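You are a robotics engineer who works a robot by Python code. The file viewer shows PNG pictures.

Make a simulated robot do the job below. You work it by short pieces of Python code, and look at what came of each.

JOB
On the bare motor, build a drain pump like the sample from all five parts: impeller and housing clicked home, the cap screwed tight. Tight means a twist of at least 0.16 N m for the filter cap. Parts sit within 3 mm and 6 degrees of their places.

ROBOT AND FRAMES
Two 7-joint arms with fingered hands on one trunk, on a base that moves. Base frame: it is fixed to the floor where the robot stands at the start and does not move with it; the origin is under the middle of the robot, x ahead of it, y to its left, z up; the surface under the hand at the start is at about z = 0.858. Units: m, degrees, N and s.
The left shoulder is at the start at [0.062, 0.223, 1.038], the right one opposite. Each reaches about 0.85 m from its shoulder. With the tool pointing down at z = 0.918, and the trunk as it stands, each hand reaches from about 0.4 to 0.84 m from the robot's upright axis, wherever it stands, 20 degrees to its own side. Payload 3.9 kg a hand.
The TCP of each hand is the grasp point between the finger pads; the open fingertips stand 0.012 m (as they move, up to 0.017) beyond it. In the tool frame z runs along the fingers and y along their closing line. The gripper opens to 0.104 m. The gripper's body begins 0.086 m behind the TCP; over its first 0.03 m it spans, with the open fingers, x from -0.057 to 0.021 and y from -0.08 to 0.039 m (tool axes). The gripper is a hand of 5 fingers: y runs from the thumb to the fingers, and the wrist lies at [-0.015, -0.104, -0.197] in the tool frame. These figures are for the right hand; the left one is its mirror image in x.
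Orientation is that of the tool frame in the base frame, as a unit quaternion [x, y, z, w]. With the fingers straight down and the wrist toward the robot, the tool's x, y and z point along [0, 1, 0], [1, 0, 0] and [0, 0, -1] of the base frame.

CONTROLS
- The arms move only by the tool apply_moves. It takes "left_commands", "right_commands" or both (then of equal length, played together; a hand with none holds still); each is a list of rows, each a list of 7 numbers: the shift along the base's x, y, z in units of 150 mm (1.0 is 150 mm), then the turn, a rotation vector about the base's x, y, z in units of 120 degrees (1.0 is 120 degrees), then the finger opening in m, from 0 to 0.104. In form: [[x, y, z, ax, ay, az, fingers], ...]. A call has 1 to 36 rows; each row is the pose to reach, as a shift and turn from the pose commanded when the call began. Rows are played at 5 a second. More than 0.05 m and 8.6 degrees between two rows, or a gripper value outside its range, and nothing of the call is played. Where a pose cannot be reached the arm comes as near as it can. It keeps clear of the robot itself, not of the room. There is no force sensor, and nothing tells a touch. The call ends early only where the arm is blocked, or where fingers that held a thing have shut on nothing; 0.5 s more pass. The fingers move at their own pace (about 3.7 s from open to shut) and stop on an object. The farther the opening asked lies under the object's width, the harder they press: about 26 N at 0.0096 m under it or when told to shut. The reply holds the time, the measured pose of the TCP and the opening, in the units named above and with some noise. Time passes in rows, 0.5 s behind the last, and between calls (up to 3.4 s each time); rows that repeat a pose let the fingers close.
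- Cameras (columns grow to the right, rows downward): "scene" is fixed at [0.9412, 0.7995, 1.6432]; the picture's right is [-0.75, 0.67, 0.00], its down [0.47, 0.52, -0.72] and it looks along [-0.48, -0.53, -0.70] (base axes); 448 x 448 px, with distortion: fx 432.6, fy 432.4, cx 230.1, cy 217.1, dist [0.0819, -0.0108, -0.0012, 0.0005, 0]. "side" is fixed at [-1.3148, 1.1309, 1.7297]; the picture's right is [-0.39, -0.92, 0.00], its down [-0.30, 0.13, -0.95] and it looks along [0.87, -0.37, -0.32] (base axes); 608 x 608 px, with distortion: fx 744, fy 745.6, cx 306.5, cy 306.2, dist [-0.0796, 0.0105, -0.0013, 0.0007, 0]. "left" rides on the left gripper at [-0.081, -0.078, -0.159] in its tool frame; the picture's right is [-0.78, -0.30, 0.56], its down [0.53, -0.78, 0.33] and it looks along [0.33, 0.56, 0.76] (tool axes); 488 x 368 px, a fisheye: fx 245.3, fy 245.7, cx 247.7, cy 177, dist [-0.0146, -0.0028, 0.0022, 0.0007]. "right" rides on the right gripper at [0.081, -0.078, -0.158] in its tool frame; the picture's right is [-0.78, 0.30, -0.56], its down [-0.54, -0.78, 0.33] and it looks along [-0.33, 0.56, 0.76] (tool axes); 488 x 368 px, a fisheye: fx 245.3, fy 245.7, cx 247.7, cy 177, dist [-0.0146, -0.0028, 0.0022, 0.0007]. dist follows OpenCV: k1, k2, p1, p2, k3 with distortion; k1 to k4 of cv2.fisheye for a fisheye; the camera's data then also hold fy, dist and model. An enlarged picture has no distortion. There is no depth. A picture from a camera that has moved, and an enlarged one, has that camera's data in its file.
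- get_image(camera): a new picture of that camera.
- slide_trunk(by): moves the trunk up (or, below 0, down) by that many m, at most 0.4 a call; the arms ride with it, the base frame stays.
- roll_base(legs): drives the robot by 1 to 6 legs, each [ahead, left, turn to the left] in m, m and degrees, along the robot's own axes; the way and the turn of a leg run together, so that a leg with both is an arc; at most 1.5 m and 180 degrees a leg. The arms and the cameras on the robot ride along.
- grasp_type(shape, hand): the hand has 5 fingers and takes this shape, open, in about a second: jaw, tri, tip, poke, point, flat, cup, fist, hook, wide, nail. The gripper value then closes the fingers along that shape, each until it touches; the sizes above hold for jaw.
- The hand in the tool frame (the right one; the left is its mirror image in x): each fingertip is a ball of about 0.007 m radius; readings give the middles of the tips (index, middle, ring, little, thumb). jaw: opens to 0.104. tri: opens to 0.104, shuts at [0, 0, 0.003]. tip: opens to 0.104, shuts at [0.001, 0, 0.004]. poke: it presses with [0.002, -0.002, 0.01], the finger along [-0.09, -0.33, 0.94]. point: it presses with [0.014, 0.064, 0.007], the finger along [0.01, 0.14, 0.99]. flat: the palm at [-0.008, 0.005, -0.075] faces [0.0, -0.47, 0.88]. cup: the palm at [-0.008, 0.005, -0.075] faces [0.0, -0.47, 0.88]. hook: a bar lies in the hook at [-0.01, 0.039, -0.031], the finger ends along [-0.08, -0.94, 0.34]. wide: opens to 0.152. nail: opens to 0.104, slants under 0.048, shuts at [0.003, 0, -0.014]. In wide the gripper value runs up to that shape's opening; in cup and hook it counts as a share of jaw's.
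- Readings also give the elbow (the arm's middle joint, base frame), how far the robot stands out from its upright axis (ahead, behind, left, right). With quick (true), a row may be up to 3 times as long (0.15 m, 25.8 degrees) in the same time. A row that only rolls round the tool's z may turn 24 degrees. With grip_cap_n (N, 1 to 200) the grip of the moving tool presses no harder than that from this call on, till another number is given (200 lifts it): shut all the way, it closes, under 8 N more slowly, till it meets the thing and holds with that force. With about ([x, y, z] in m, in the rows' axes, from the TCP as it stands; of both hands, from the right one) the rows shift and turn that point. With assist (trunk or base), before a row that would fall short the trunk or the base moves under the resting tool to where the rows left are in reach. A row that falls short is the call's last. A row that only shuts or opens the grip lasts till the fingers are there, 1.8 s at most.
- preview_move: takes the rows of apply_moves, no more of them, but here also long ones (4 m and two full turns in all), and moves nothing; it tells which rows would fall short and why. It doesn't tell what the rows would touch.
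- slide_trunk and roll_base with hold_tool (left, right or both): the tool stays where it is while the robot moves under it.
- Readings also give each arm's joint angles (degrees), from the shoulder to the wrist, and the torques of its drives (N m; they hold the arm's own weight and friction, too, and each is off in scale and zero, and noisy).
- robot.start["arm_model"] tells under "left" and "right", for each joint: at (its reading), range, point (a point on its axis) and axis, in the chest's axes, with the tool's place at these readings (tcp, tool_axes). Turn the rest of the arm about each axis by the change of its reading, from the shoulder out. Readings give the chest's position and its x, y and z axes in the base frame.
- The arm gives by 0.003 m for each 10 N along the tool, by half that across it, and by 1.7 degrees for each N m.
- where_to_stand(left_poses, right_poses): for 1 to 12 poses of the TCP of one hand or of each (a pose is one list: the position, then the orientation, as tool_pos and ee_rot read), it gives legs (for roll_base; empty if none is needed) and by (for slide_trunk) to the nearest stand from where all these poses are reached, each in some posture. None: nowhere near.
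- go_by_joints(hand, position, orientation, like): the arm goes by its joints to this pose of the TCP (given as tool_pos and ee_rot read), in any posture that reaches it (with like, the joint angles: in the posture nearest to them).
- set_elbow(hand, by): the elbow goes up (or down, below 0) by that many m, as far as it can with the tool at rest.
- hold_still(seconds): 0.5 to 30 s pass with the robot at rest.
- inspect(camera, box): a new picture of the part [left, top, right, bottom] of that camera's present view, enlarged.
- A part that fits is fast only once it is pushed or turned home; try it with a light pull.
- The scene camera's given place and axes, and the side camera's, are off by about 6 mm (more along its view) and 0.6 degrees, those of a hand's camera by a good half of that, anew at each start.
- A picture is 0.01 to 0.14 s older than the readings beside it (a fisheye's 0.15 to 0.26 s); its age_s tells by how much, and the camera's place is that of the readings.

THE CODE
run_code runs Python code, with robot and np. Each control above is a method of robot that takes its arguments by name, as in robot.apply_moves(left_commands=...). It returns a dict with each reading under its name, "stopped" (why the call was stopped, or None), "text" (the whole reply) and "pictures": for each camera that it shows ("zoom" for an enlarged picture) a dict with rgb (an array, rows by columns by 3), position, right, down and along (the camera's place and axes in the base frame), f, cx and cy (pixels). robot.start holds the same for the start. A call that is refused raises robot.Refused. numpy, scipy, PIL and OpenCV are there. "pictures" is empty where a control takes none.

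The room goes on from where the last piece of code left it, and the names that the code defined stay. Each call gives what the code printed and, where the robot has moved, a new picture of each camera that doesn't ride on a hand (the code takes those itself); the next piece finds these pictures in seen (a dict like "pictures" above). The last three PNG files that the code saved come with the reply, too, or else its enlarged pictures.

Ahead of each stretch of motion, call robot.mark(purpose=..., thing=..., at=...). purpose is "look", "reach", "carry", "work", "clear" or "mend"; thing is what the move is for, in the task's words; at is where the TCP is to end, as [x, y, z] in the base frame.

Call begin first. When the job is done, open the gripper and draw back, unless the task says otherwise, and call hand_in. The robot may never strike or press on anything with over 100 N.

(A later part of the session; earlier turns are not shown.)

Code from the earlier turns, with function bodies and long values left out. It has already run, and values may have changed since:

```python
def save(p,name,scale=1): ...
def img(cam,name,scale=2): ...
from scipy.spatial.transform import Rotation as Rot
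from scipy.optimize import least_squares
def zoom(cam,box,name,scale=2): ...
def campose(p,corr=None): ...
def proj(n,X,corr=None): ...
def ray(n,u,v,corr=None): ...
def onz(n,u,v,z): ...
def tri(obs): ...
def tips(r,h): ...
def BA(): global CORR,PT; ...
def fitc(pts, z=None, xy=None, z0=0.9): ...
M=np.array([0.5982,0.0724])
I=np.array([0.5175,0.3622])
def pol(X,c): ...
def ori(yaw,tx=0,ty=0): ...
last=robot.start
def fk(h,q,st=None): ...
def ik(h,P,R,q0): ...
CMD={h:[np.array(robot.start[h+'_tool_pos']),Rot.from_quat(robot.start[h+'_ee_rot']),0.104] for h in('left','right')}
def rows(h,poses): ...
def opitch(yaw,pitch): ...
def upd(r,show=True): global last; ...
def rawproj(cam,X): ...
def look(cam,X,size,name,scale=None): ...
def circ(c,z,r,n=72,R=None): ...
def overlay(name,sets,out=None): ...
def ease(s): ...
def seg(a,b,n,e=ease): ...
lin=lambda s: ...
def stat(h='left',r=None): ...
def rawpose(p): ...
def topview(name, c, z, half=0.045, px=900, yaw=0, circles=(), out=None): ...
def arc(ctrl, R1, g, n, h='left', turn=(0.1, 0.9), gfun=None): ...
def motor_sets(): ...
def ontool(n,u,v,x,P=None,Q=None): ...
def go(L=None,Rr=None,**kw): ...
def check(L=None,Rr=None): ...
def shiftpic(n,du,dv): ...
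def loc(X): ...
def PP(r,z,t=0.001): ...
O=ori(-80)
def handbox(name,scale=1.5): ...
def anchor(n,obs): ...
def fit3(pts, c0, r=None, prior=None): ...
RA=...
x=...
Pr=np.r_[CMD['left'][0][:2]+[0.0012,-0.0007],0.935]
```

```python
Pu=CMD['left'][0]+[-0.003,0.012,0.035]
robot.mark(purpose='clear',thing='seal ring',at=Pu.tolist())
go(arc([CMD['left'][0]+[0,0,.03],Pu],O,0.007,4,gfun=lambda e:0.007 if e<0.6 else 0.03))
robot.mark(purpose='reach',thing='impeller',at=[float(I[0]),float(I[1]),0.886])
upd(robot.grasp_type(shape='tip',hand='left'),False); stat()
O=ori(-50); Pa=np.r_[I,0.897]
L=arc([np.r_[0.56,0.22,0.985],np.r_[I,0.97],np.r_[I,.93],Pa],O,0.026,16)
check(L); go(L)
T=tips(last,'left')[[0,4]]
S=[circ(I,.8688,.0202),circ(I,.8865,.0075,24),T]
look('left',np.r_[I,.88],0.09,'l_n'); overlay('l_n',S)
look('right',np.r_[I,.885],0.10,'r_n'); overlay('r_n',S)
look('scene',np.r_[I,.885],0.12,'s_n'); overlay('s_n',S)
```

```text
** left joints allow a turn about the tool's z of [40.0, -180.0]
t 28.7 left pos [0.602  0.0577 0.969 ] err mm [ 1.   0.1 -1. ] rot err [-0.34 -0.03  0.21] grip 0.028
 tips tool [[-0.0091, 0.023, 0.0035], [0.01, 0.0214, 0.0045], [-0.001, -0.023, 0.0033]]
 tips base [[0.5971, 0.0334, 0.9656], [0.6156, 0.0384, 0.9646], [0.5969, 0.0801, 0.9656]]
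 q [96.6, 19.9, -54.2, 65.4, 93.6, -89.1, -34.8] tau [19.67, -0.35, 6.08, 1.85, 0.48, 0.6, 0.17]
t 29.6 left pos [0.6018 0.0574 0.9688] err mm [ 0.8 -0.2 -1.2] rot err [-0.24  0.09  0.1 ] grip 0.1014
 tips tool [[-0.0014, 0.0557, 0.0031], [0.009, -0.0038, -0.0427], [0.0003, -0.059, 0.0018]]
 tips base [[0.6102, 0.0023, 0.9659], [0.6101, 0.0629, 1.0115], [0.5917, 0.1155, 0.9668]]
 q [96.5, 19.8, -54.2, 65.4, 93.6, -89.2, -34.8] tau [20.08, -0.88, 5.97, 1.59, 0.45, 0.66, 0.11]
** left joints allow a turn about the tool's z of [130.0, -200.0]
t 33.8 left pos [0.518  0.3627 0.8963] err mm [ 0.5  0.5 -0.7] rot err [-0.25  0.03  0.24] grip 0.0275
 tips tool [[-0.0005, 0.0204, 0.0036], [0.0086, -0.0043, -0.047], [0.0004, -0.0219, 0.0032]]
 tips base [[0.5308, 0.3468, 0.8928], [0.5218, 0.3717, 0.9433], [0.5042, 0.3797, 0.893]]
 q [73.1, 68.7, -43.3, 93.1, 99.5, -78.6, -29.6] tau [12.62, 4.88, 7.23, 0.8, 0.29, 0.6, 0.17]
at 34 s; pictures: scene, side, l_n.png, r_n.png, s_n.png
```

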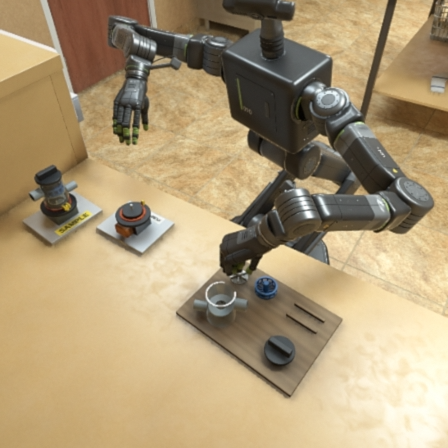

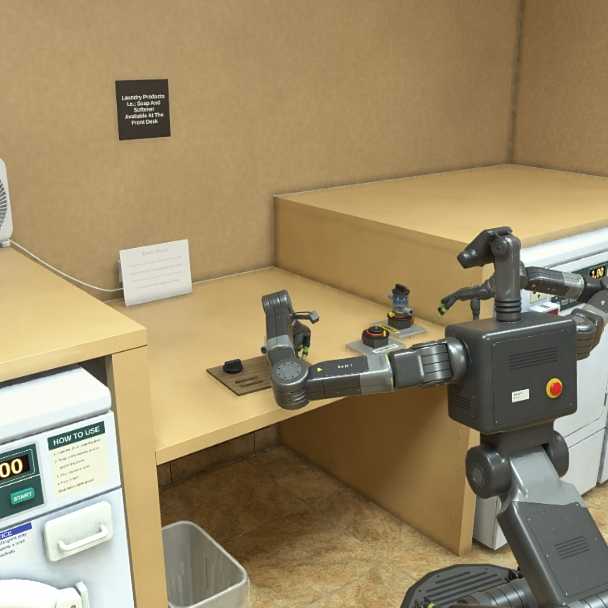

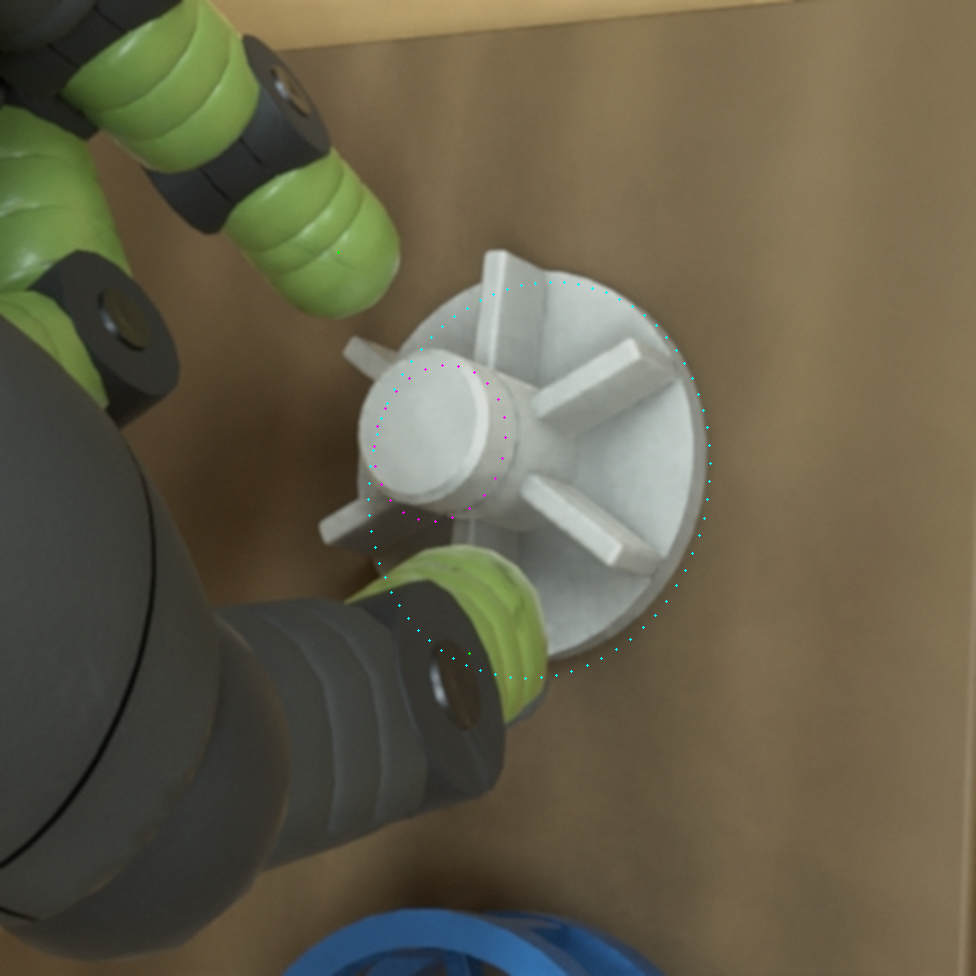

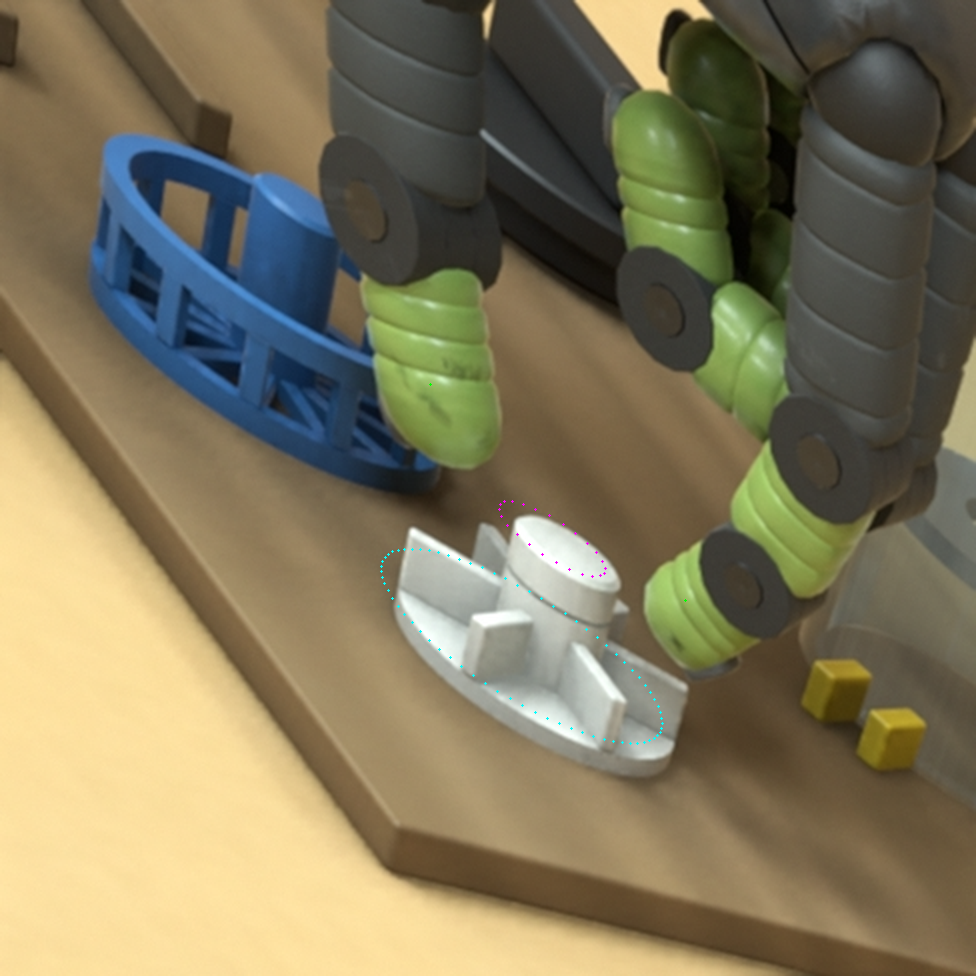

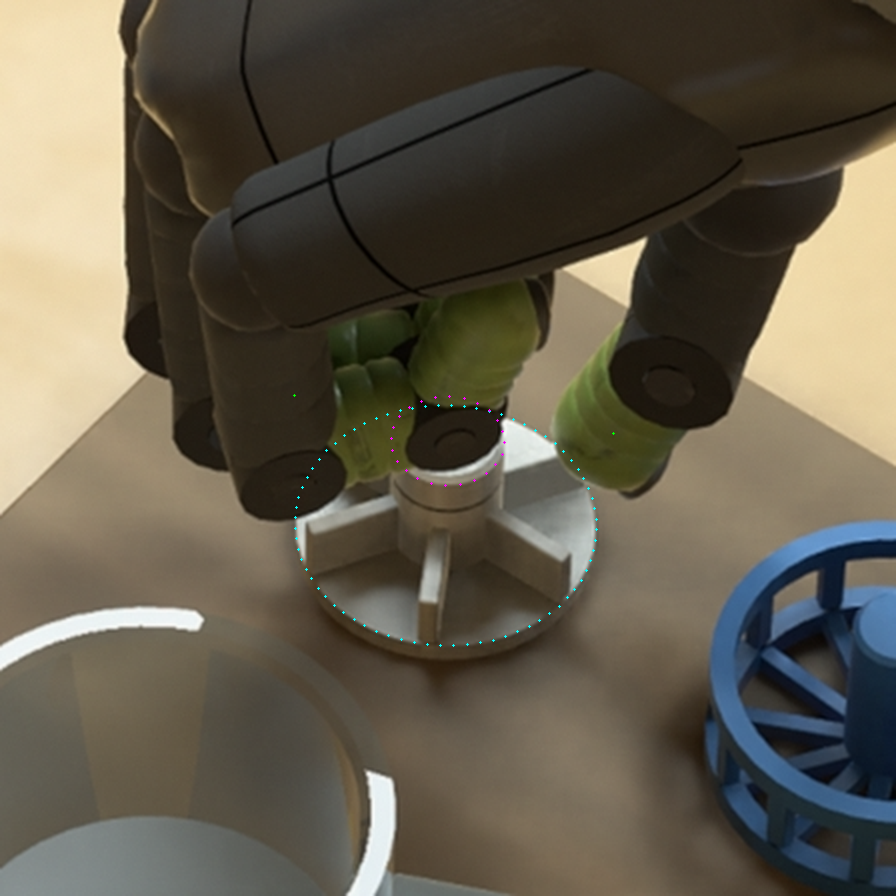

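```python
anchor('l_n',[(PT['imp'],422,424)]); anchor('r_n',[(PT['imp'],566,549)])
def rel(X,c,yaw):
    d=Rot.from_euler('z',-yaw,degrees=True).apply(np.array(X)-np.r_[c,0]); return (d*1000).round(1)
th=tri([('l_n',465,628),('r_n',440,400),('s_n',612,432)]); ix=tri([('l_n',334,250),('r_n',697,612)])
print('thumb',rel(th,I,-50),rel(T[1],I,-50)); print('index',rel(ix,I,-50),rel(T[0],I,-50))
print('vane top',tri([('l_n',633,345),('r_n',478,622)]),tri([('l_n',495,251),('r_n',620,706)]),tri([('l_n',619,555),('r_n',411,529),('s_n',567,556)]))
print('index DIP',rel(tri([('l_n',292,92),('r_n',745,583)]),I,-50),'PIP',ontool('r_n',818,458,-.012),'thumb IP',rel(tri([('l_n',457,685),('r_n',366,210)]),I,-50),'mid DIP',rel(tri([('l_n',125,317),('r_n',663,308)]),I,-50))
```

```text
l_n shift [-13.2 -18.1] [[0.0, 0.0]]
r_n shift [13.  15.7] [[0.0, 0.0]]
thumb [-21.8   0.3 892.8] [-22.   1. 893.]
index [ 19.2   0.7 892.4] [ 20.4   0.3 892.8]
vane top [0.5027 0.3496 0.8771] [0.5215 0.3429 0.8764] [0.5045 0.3739 0.8702]
index DIP [ 28.5  -7.4 905.1] PIP [-12.   35.3 -33.2] thumb IP [-32.1  -7.6 912. ] mid DIP [  3.4   3.1 926.4]
at 34 s; pictures: none, as the robot has not moved
```

```python
def rz(yaw,v): return Rot.from_euler('z',yaw,degrees=True).apply(v)
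Pg=CMD['left'][0]+rz(-50,[0.0008,-0.0005,-0.0105])
robot.mark(purpose='reach',thing='impeller',at=Pg.tolist())
go(seg(CMD['left'],(Pg,O,0.021),4)+[(Pg,O,0.0)],grip_cap_n=3.5)
look('left',np.r_[I,.88],0.09,'l_o',1.5)
look('right',np.r_[I,.885],0.10,'r_o',1.5)
look('scene',np.r_[I,.885],0.12,'s_o',1.5)
```

```text
** left joints allow a turn about the tool's z of [140.0, -200.0]
t 36.2 left pos [0.5163 0.3608 0.8866] err mm [-1.3 -0.5  0.1] rot err [-0.25  0.03  0.24] grip 0.0087
 tips tool [[-0.001, 0.0125, 0.0038], [0.0088, -0.0029, -0.0514], [-0.0002, -0.0131, 0.0025]]
 tips base [[0.5236, 0.3506, 0.8828], [0.5212, 0.3689, 0.938], [0.5077, 0.3707, 0.8841]]
 q [71.5, 69.4, -43.4, 93.9, 99.5, -77.0, -29.8] tau [11.6, 5.5, 6.9, 0.61, 0.27, 0.56, 0.11]
at 36 s; pictures: scene, side, l_o.png, r_o.png, s_o.png
```

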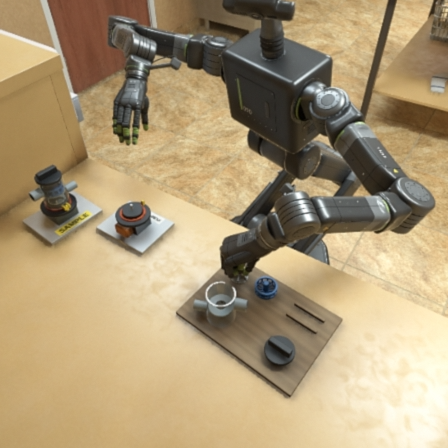

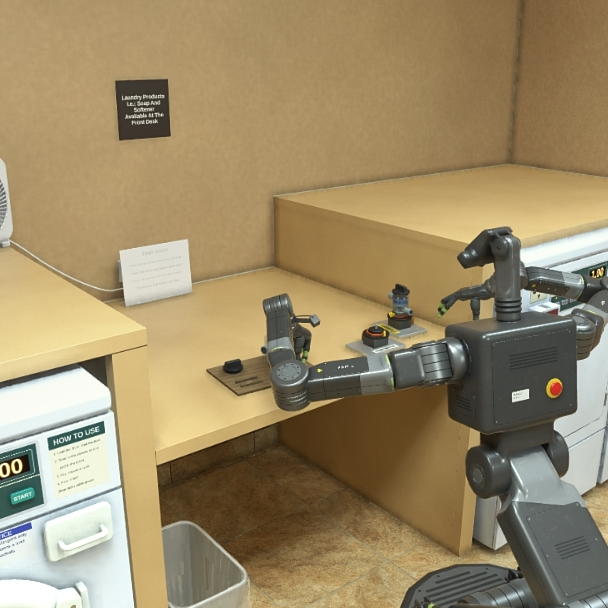

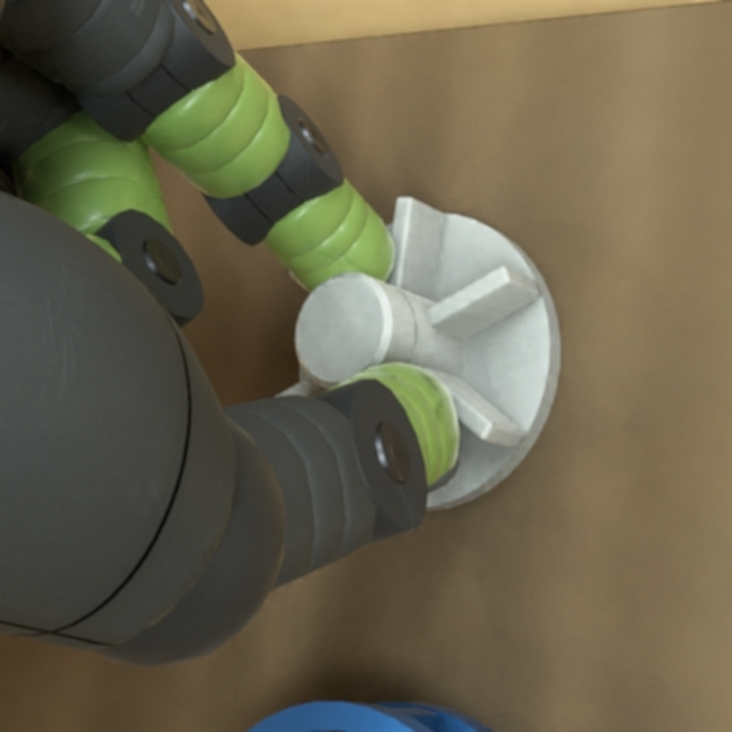

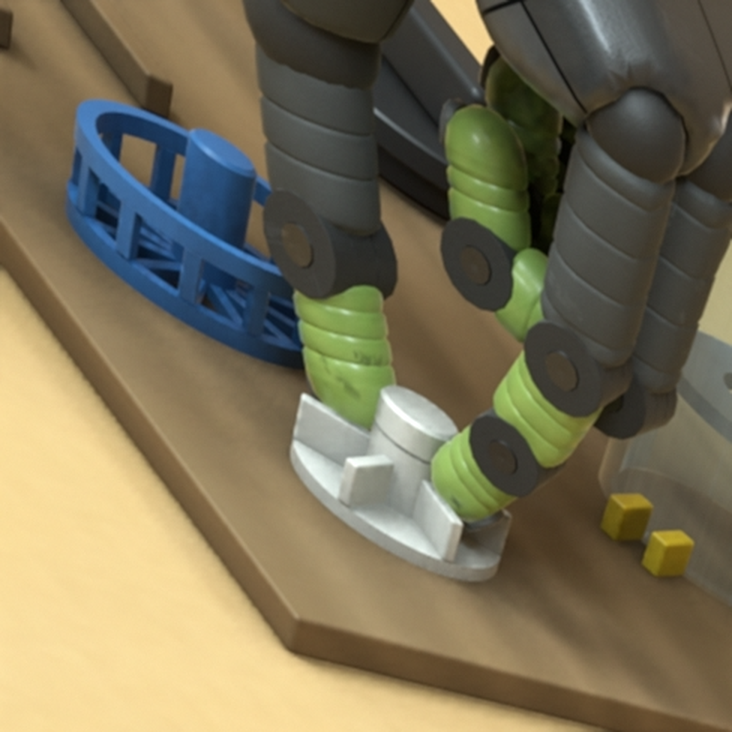

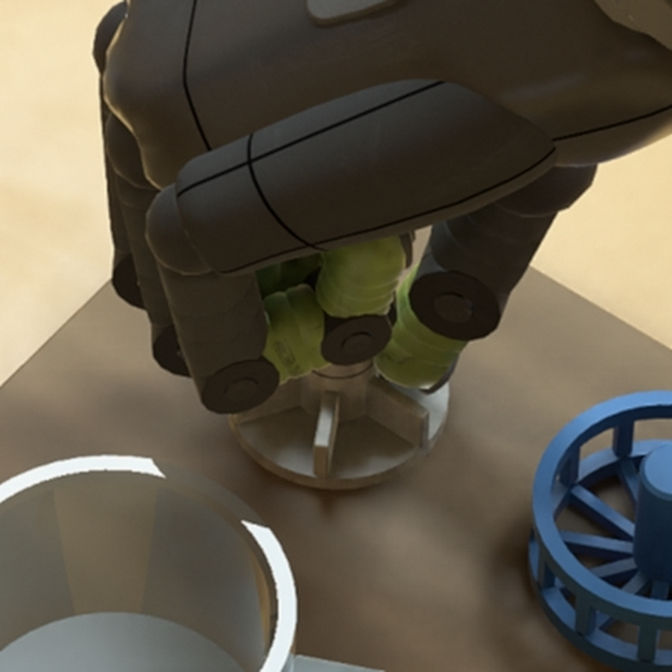

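```python
def hb(name): return zoom('left',[205,180,305,280],name,1)
hb('l_p0')
robot.mark(purpose='carry',thing='impeller',at=[float(M[0]),float(M[1]),0.944])
go(seg(CMD['left'],(Pg+[0,0,.022],O,0.0),4))
hb('l_p1')
look('right',np.r_[I,.9],0.10,'r_p',1.5)
```

```text
** left joints allow a turn about the tool's z of [130.0, -200.0]
t 37.4 left pos [0.5164 0.361  0.9094] err mm [-1.2 -0.3  0.9] rot err [-0.25  0.03  0.24] grip 0.0074
 tips tool [[-0.001, 0.0125, 0.0038], [0.0079, -0.0037, -0.0531], [-0.0002, -0.0137, 0.0048]]
 tips base [[0.5237, 0.3508, 0.9056], [0.5201, 0.3692, 0.9625], [0.5074, 0.3713, 0.9046]]
 q [74.4, 68.6, -42.6, 93.2, 99.6, -80.4, -28.7] tau [12.43, 4.52, 7.3, 0.48, 0.34, 0.61, 0.16]
at 37 s; pictures: scene, side, l_p0.png, l_p1.png, r_p.png
```

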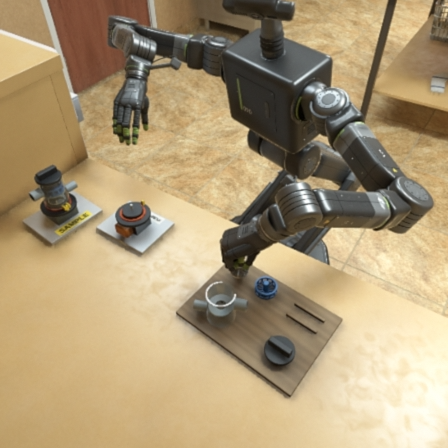

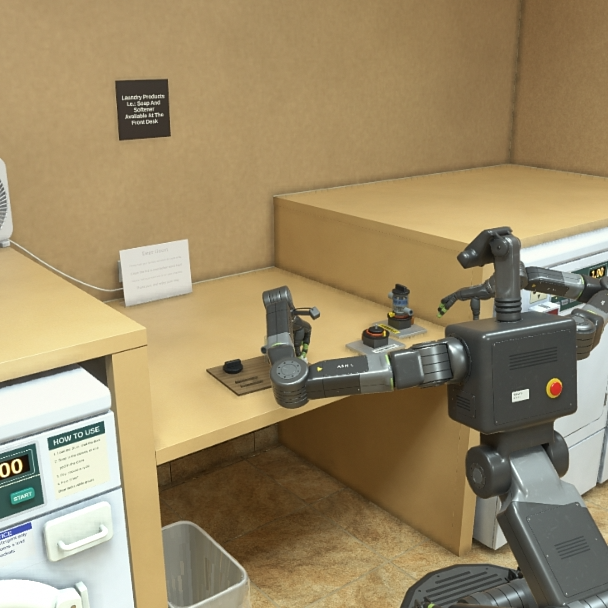

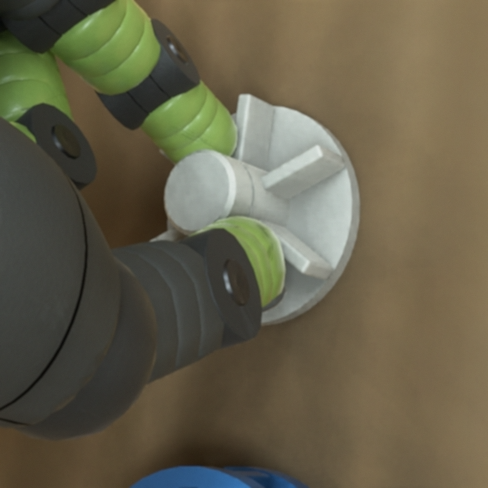

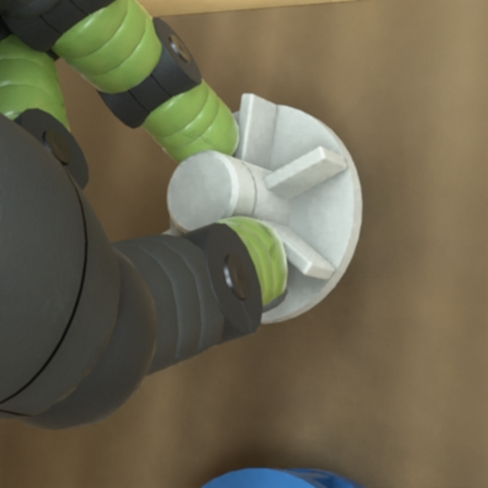

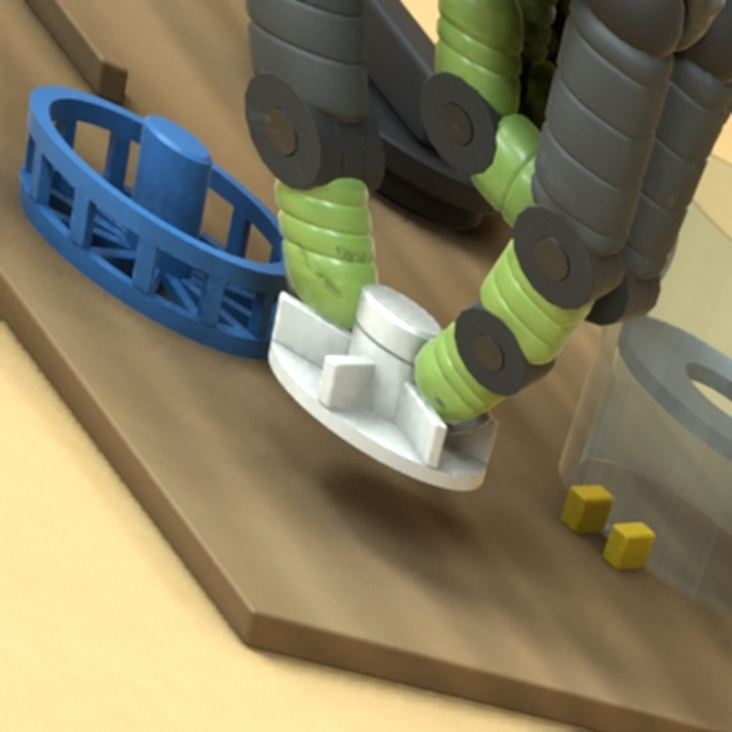

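```python
p0=CMD['left'][0]; Pm=np.r_[M+(Pg[:2]-I),0.9645]
L=arc([p0+[0,-.015,.04],np.r_[M+[-.025,.09],.985],Pm+[0,0.005,.015],Pm],O,0.0,13)
check(L); go(L)
hb('l_p2')
def views(tag,c,size,S,cams=('left','right','side')):
    for cam in cams:
        n={'left':'l','right':'r','side':'d','scene':'s'}[cam]+'_'+tag
        look(cam,c,size*(0.9 if cam=='left' else 1),n); overlay(n,S)
views('q',np.r_[M,.93],0.125,[circ(M,.9098,.0418)])
```

```text
** left joints allow a turn about the tool's z of [70.0, -150.0]
t 41.1 left pos [0.5981 0.0741 0.9676] err mm [-0.2  2.6  3.1] rot err [-0.11 -0.04  0.24] grip 0.0065
 tips tool [[0.0005, 0.0135, 0.0055], [0.0079, -0.0037, -0.0531], [-0.0007, -0.0135, 0.003]]
 tips base [[0.6072, 0.0641, 0.9621], [0.6017, 0.0821, 1.0207], [0.5888, 0.0839, 0.9646]]
 q [94.4, 27.4, -55.9, 83.4, 78.6, -82.9, 1.5] tau [18.42, 0.06, 7.0, 1.21, 0.03, 0.76, 0.16]
at 41 s; pictures: scene, side, l_q.png, r_q.png, d_q.png
```

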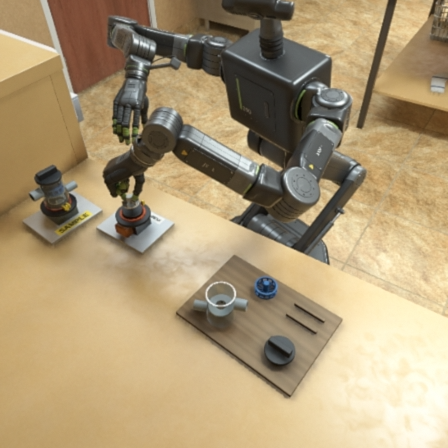

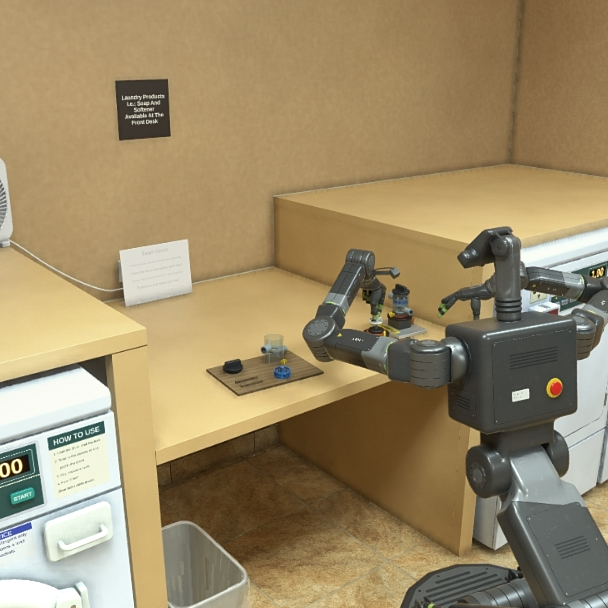

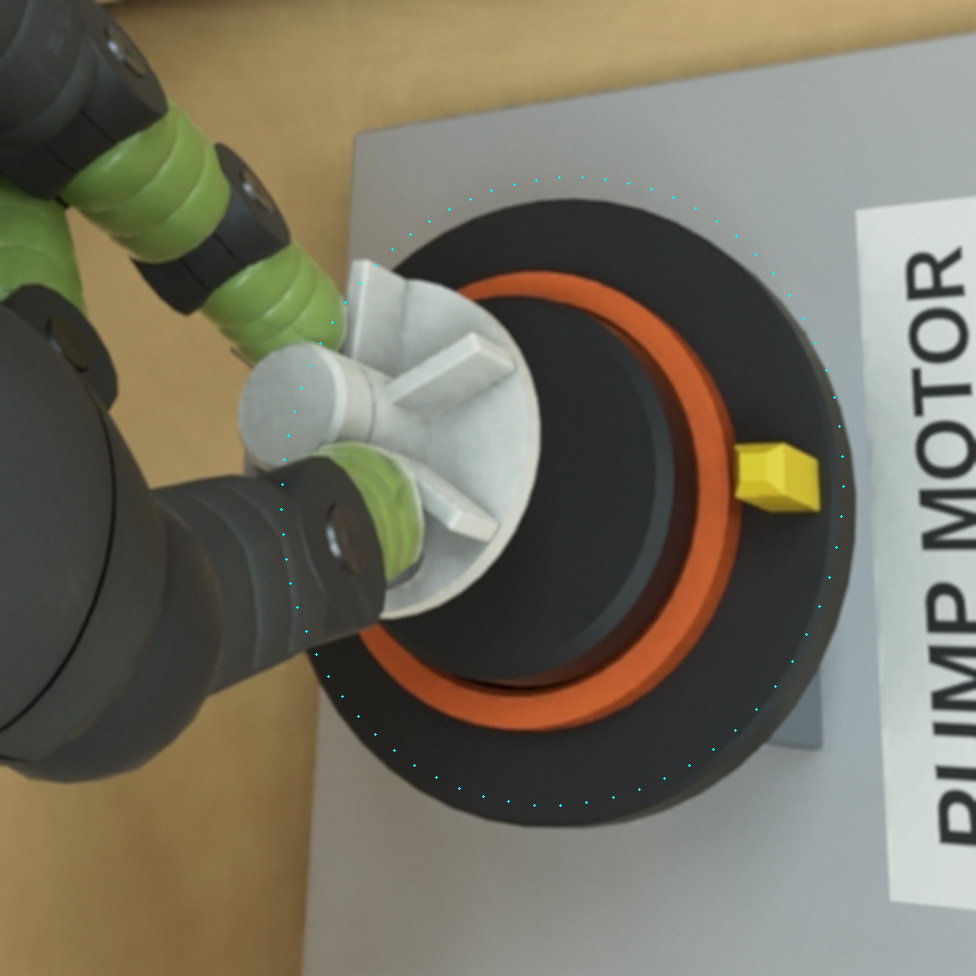

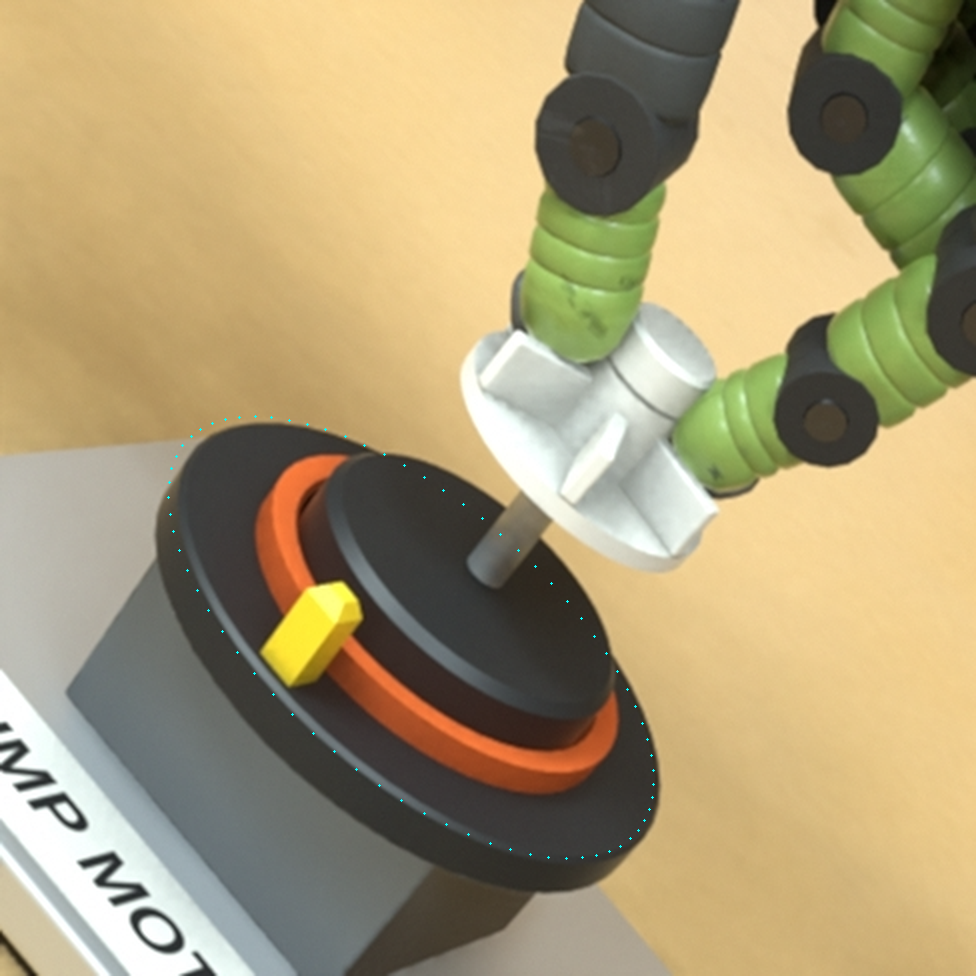

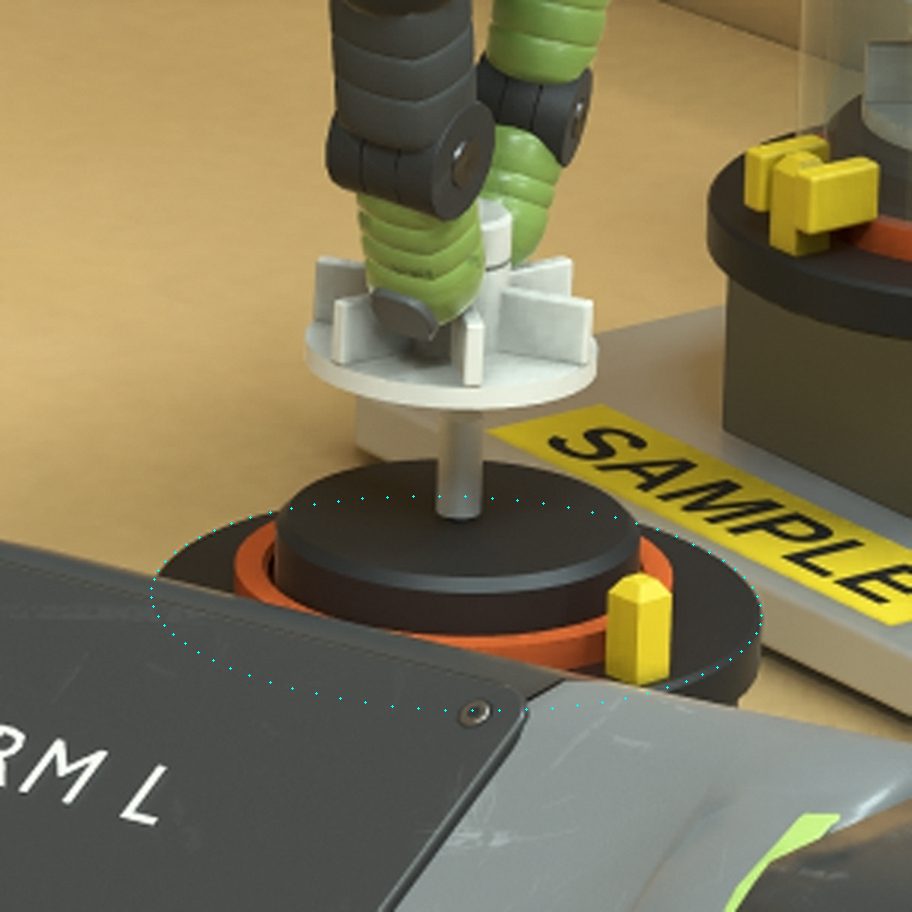

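```python
views('q2',np.r_[M,.935],0.10,[circ(M,.9202,.025,36)],cams=('scene','right','side'))
```

```text
at 41 s; pictures: s_q2.png, r_q2.png, d_q2.png
```

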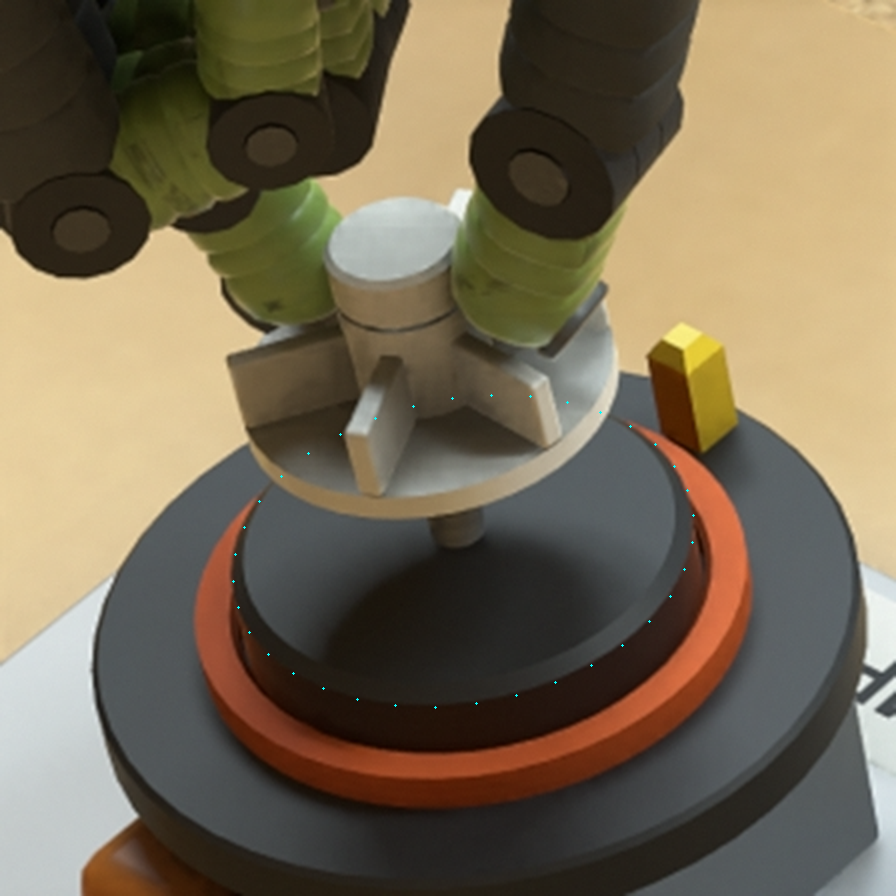

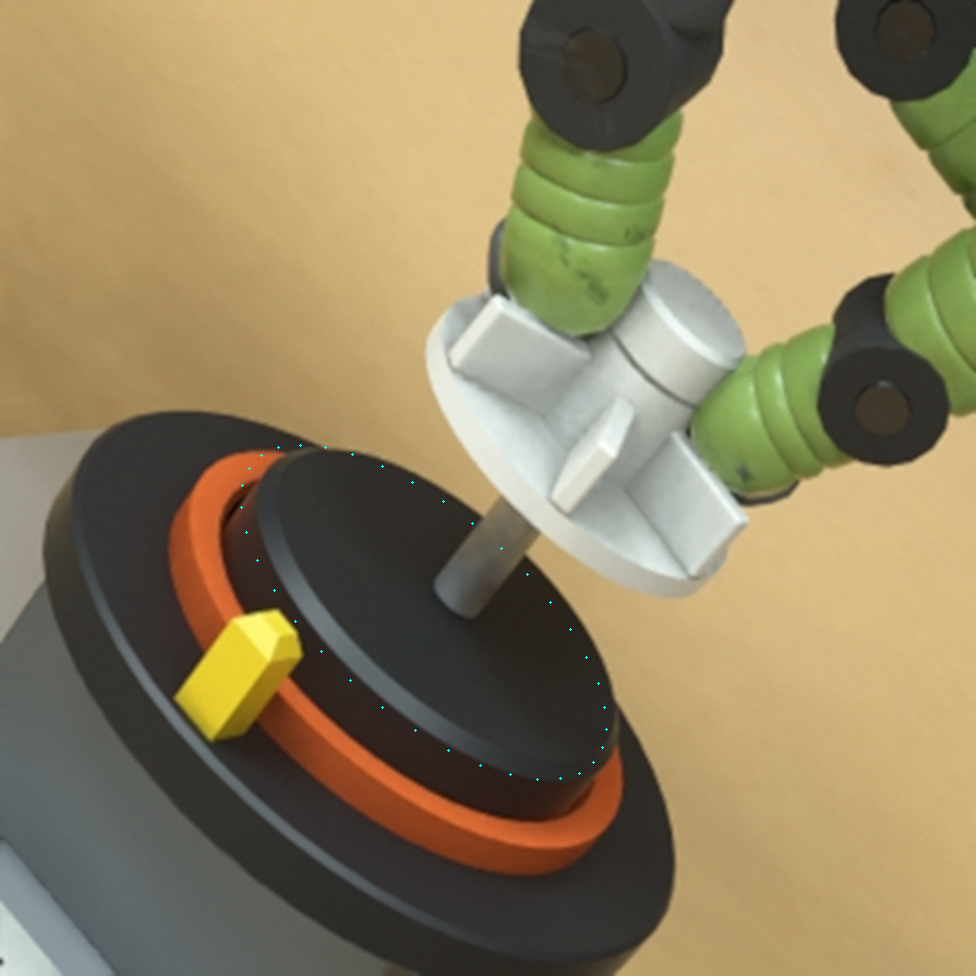

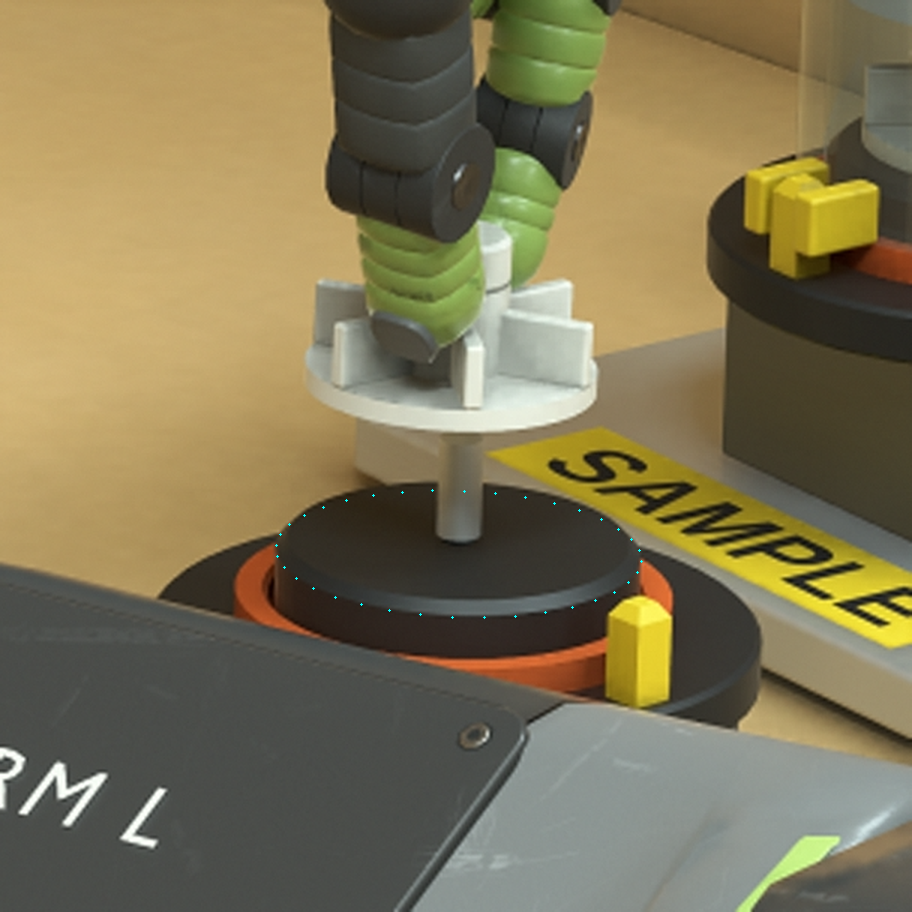

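```python
anchor('r_q2',[(RA['lugL'],175,698),(RA['lugR'],215,741),(RA['lugT'],278,609)])
pts=[('s_q2',[(400,519),(300,497),(520,490),(590,432)],.020,0),('s_q2',[(400,499),(612,345),(520,466)],.020,.003),('s_q2',[(393,239)],0,.022),
('d_q2',[(452,432),(306,381),(597,390),(380,422),(530,424)],.020,0),('d_q2',[(306,360),(598,370)],.020,.003),
('r_q2',[(426,360),(670,597),(520,511),(460,441),(590,567)],.020,0),('r_q2',[(470,297),(690,580)],.020,.003),('r_q2',[(693,314)],0,.022)]
x=fit3(pts,np.r_[M,.944])
print('shaft base',tri([('s_q2',457,529),('d_q2',459,534),('r_q2',458,595)]), PT['shaft'])
for n in ('s_q2','d_q2','r_q2'): print(proj(n,np.r_[M,.922]))
```

```text
r_q2 shift [10.6  8.6] [[0.6, -1.9], [-0.6, 0.1], [-0.0, 1.8]]
centre [0.5991 0.0736 0.9446] off M mm [0.92 1.16] tilt rotvec deg [1.4 2. ] res [ -1.5  -5.4   1.5   0.6  -0.6   4.5   1.1  -8.2   2.2   2.9   0.8  -3.1   1.4  -1.6   1.6  -3.   -7.7   1.6  -1.9  -3.   -0.3  -5.6   4.   -2.7
 -10.2]
shaft base [0.5984 0.0726 0.9234] [0.5981 0.0723 0.9377]
[[461.4626 536.6541]]
[[458.8398 541.3204]]
[[449.3151 608.4114]]
at 41 s; pictures: none, as the robot has not moved
```

```python
def impsets(x):
    Rm=Rot.from_rotvec([x[3],x[4],0]); nz=Rm.apply([0,0,1]); o=[]
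    for r,dz,n in [(.0202,0,48),(.0202,.003,48),(.0075,.0215,24)]:
        c=x[:3]+nz*dz; o.append(circ(c,c[2],r,n,Rm))
    return o
for n in ('s_q2','r_q2'): overlay(n,impsets(x)+[circ(M,.923,.003,12),circ(M,.9207,.025,36)])
anchor('l_q',[(PT['Ptr'],857,210),(PT['Ptl'],891,901)])
overlay('l_q',impsets(x)+[circ(M,.9098,.0418),circ(M,.9207,.025,36)])
```

```text
l_q shift [-3.2 23. ] [[1.3, -1.9], [-1.3, 1.9]]
at 41 s; pictures: s_q2.png, r_q2.png, l_q.png
```

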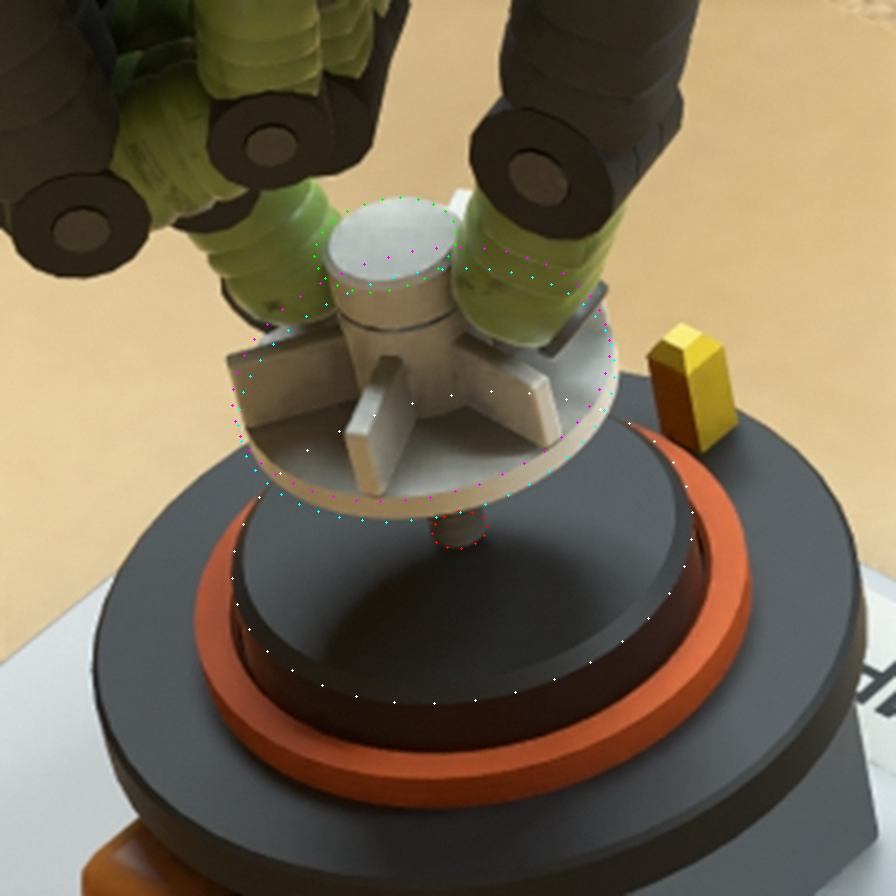

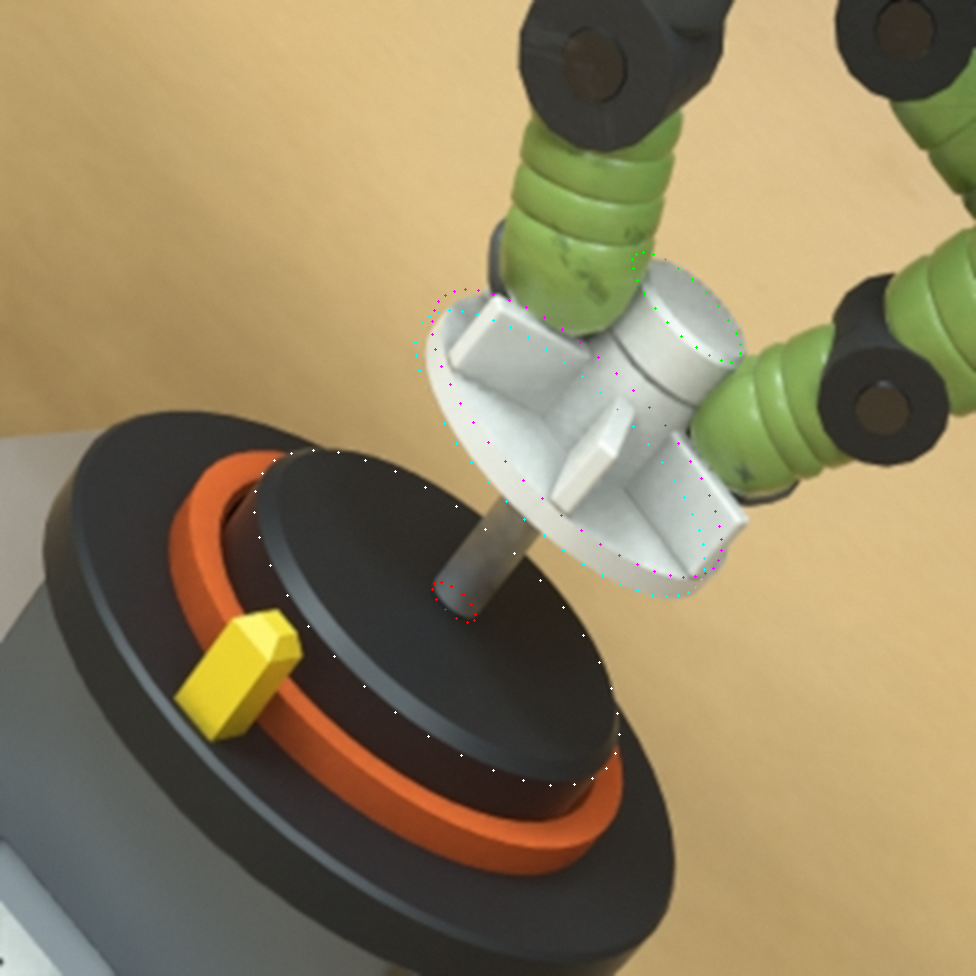

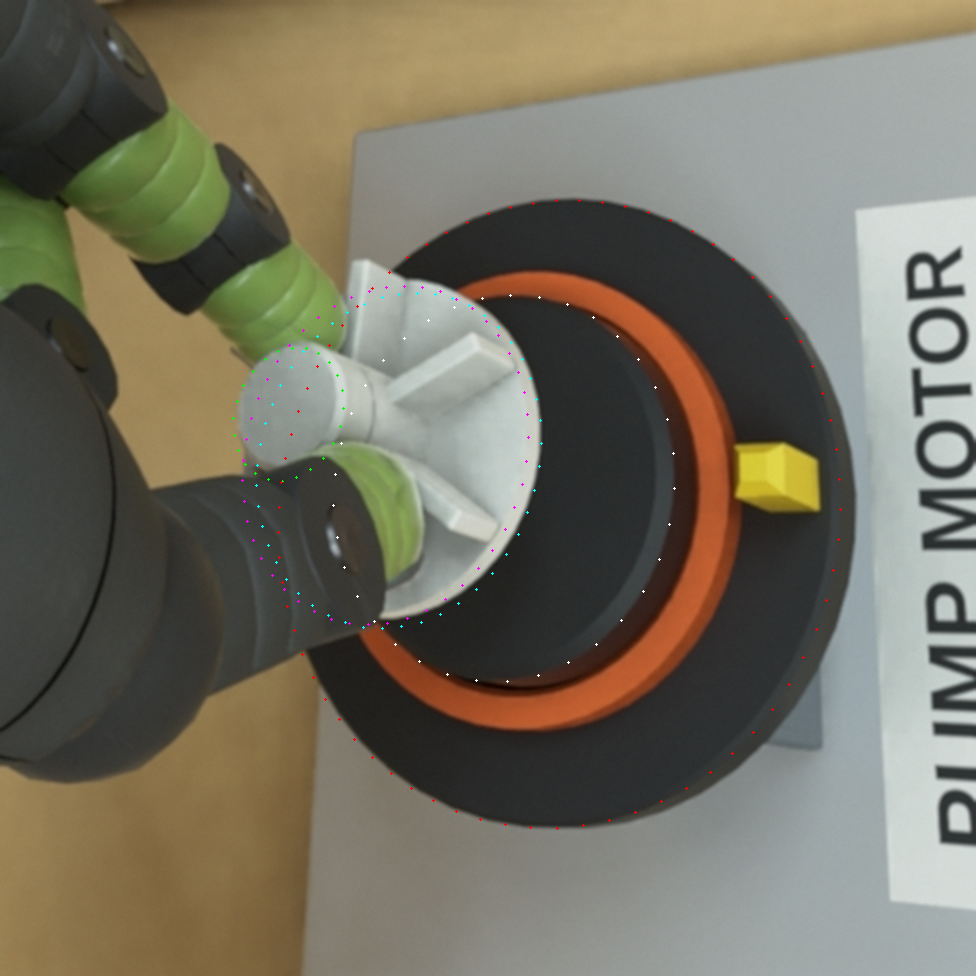

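```python
def corrected(pivot,rot,shift,h='left'):
    dR=Rot.from_rotvec(np.radians(rot)); p=np.array(pivot)+dR.apply(CMD[h][0]-np.array(pivot))+np.array(shift); return p,dR*CMD[h][1]
P2,O2=corrected(x[:3],[-1.2,-1.7,0],[-0.0008,-0.0005,-0.0055])
go(seg(CMD['left'],(P2,O2,0.0),3))
views('r',np.r_[M,.935],0.10,impsets(np.r_[M,.939,0,0])+[circ(M,.9207,.025,36)],cams=('scene','right','side'))
```

```text
** left joints allow a turn about the tool's z of [80.0, -160.0]
t 42.2 left pos [0.5974 0.0732 0.9602] err mm [0.5 1.8 1.2] rot err [ 0.05 -0.18  0.24] grip 0.0065
 tips tool [[0.0005, 0.0135, 0.0055], [0.0079, -0.0037, -0.0531], [-0.0007, -0.0135, 0.003]]
 tips base [[0.6067, 0.0631, 0.9552], [0.5993, 0.0822, 1.0132], [0.5883, 0.083, 0.9567]]
 q [92.6, 28.8, -55.6, 86.5, 77.3, -80.6, 2.3] tau [18.74, -0.9, 6.77, 0.77, -0.05, 0.87, 0.08]
at 42 s; pictures: scene, side, s_r.png, r_r.png, d_r.png
```

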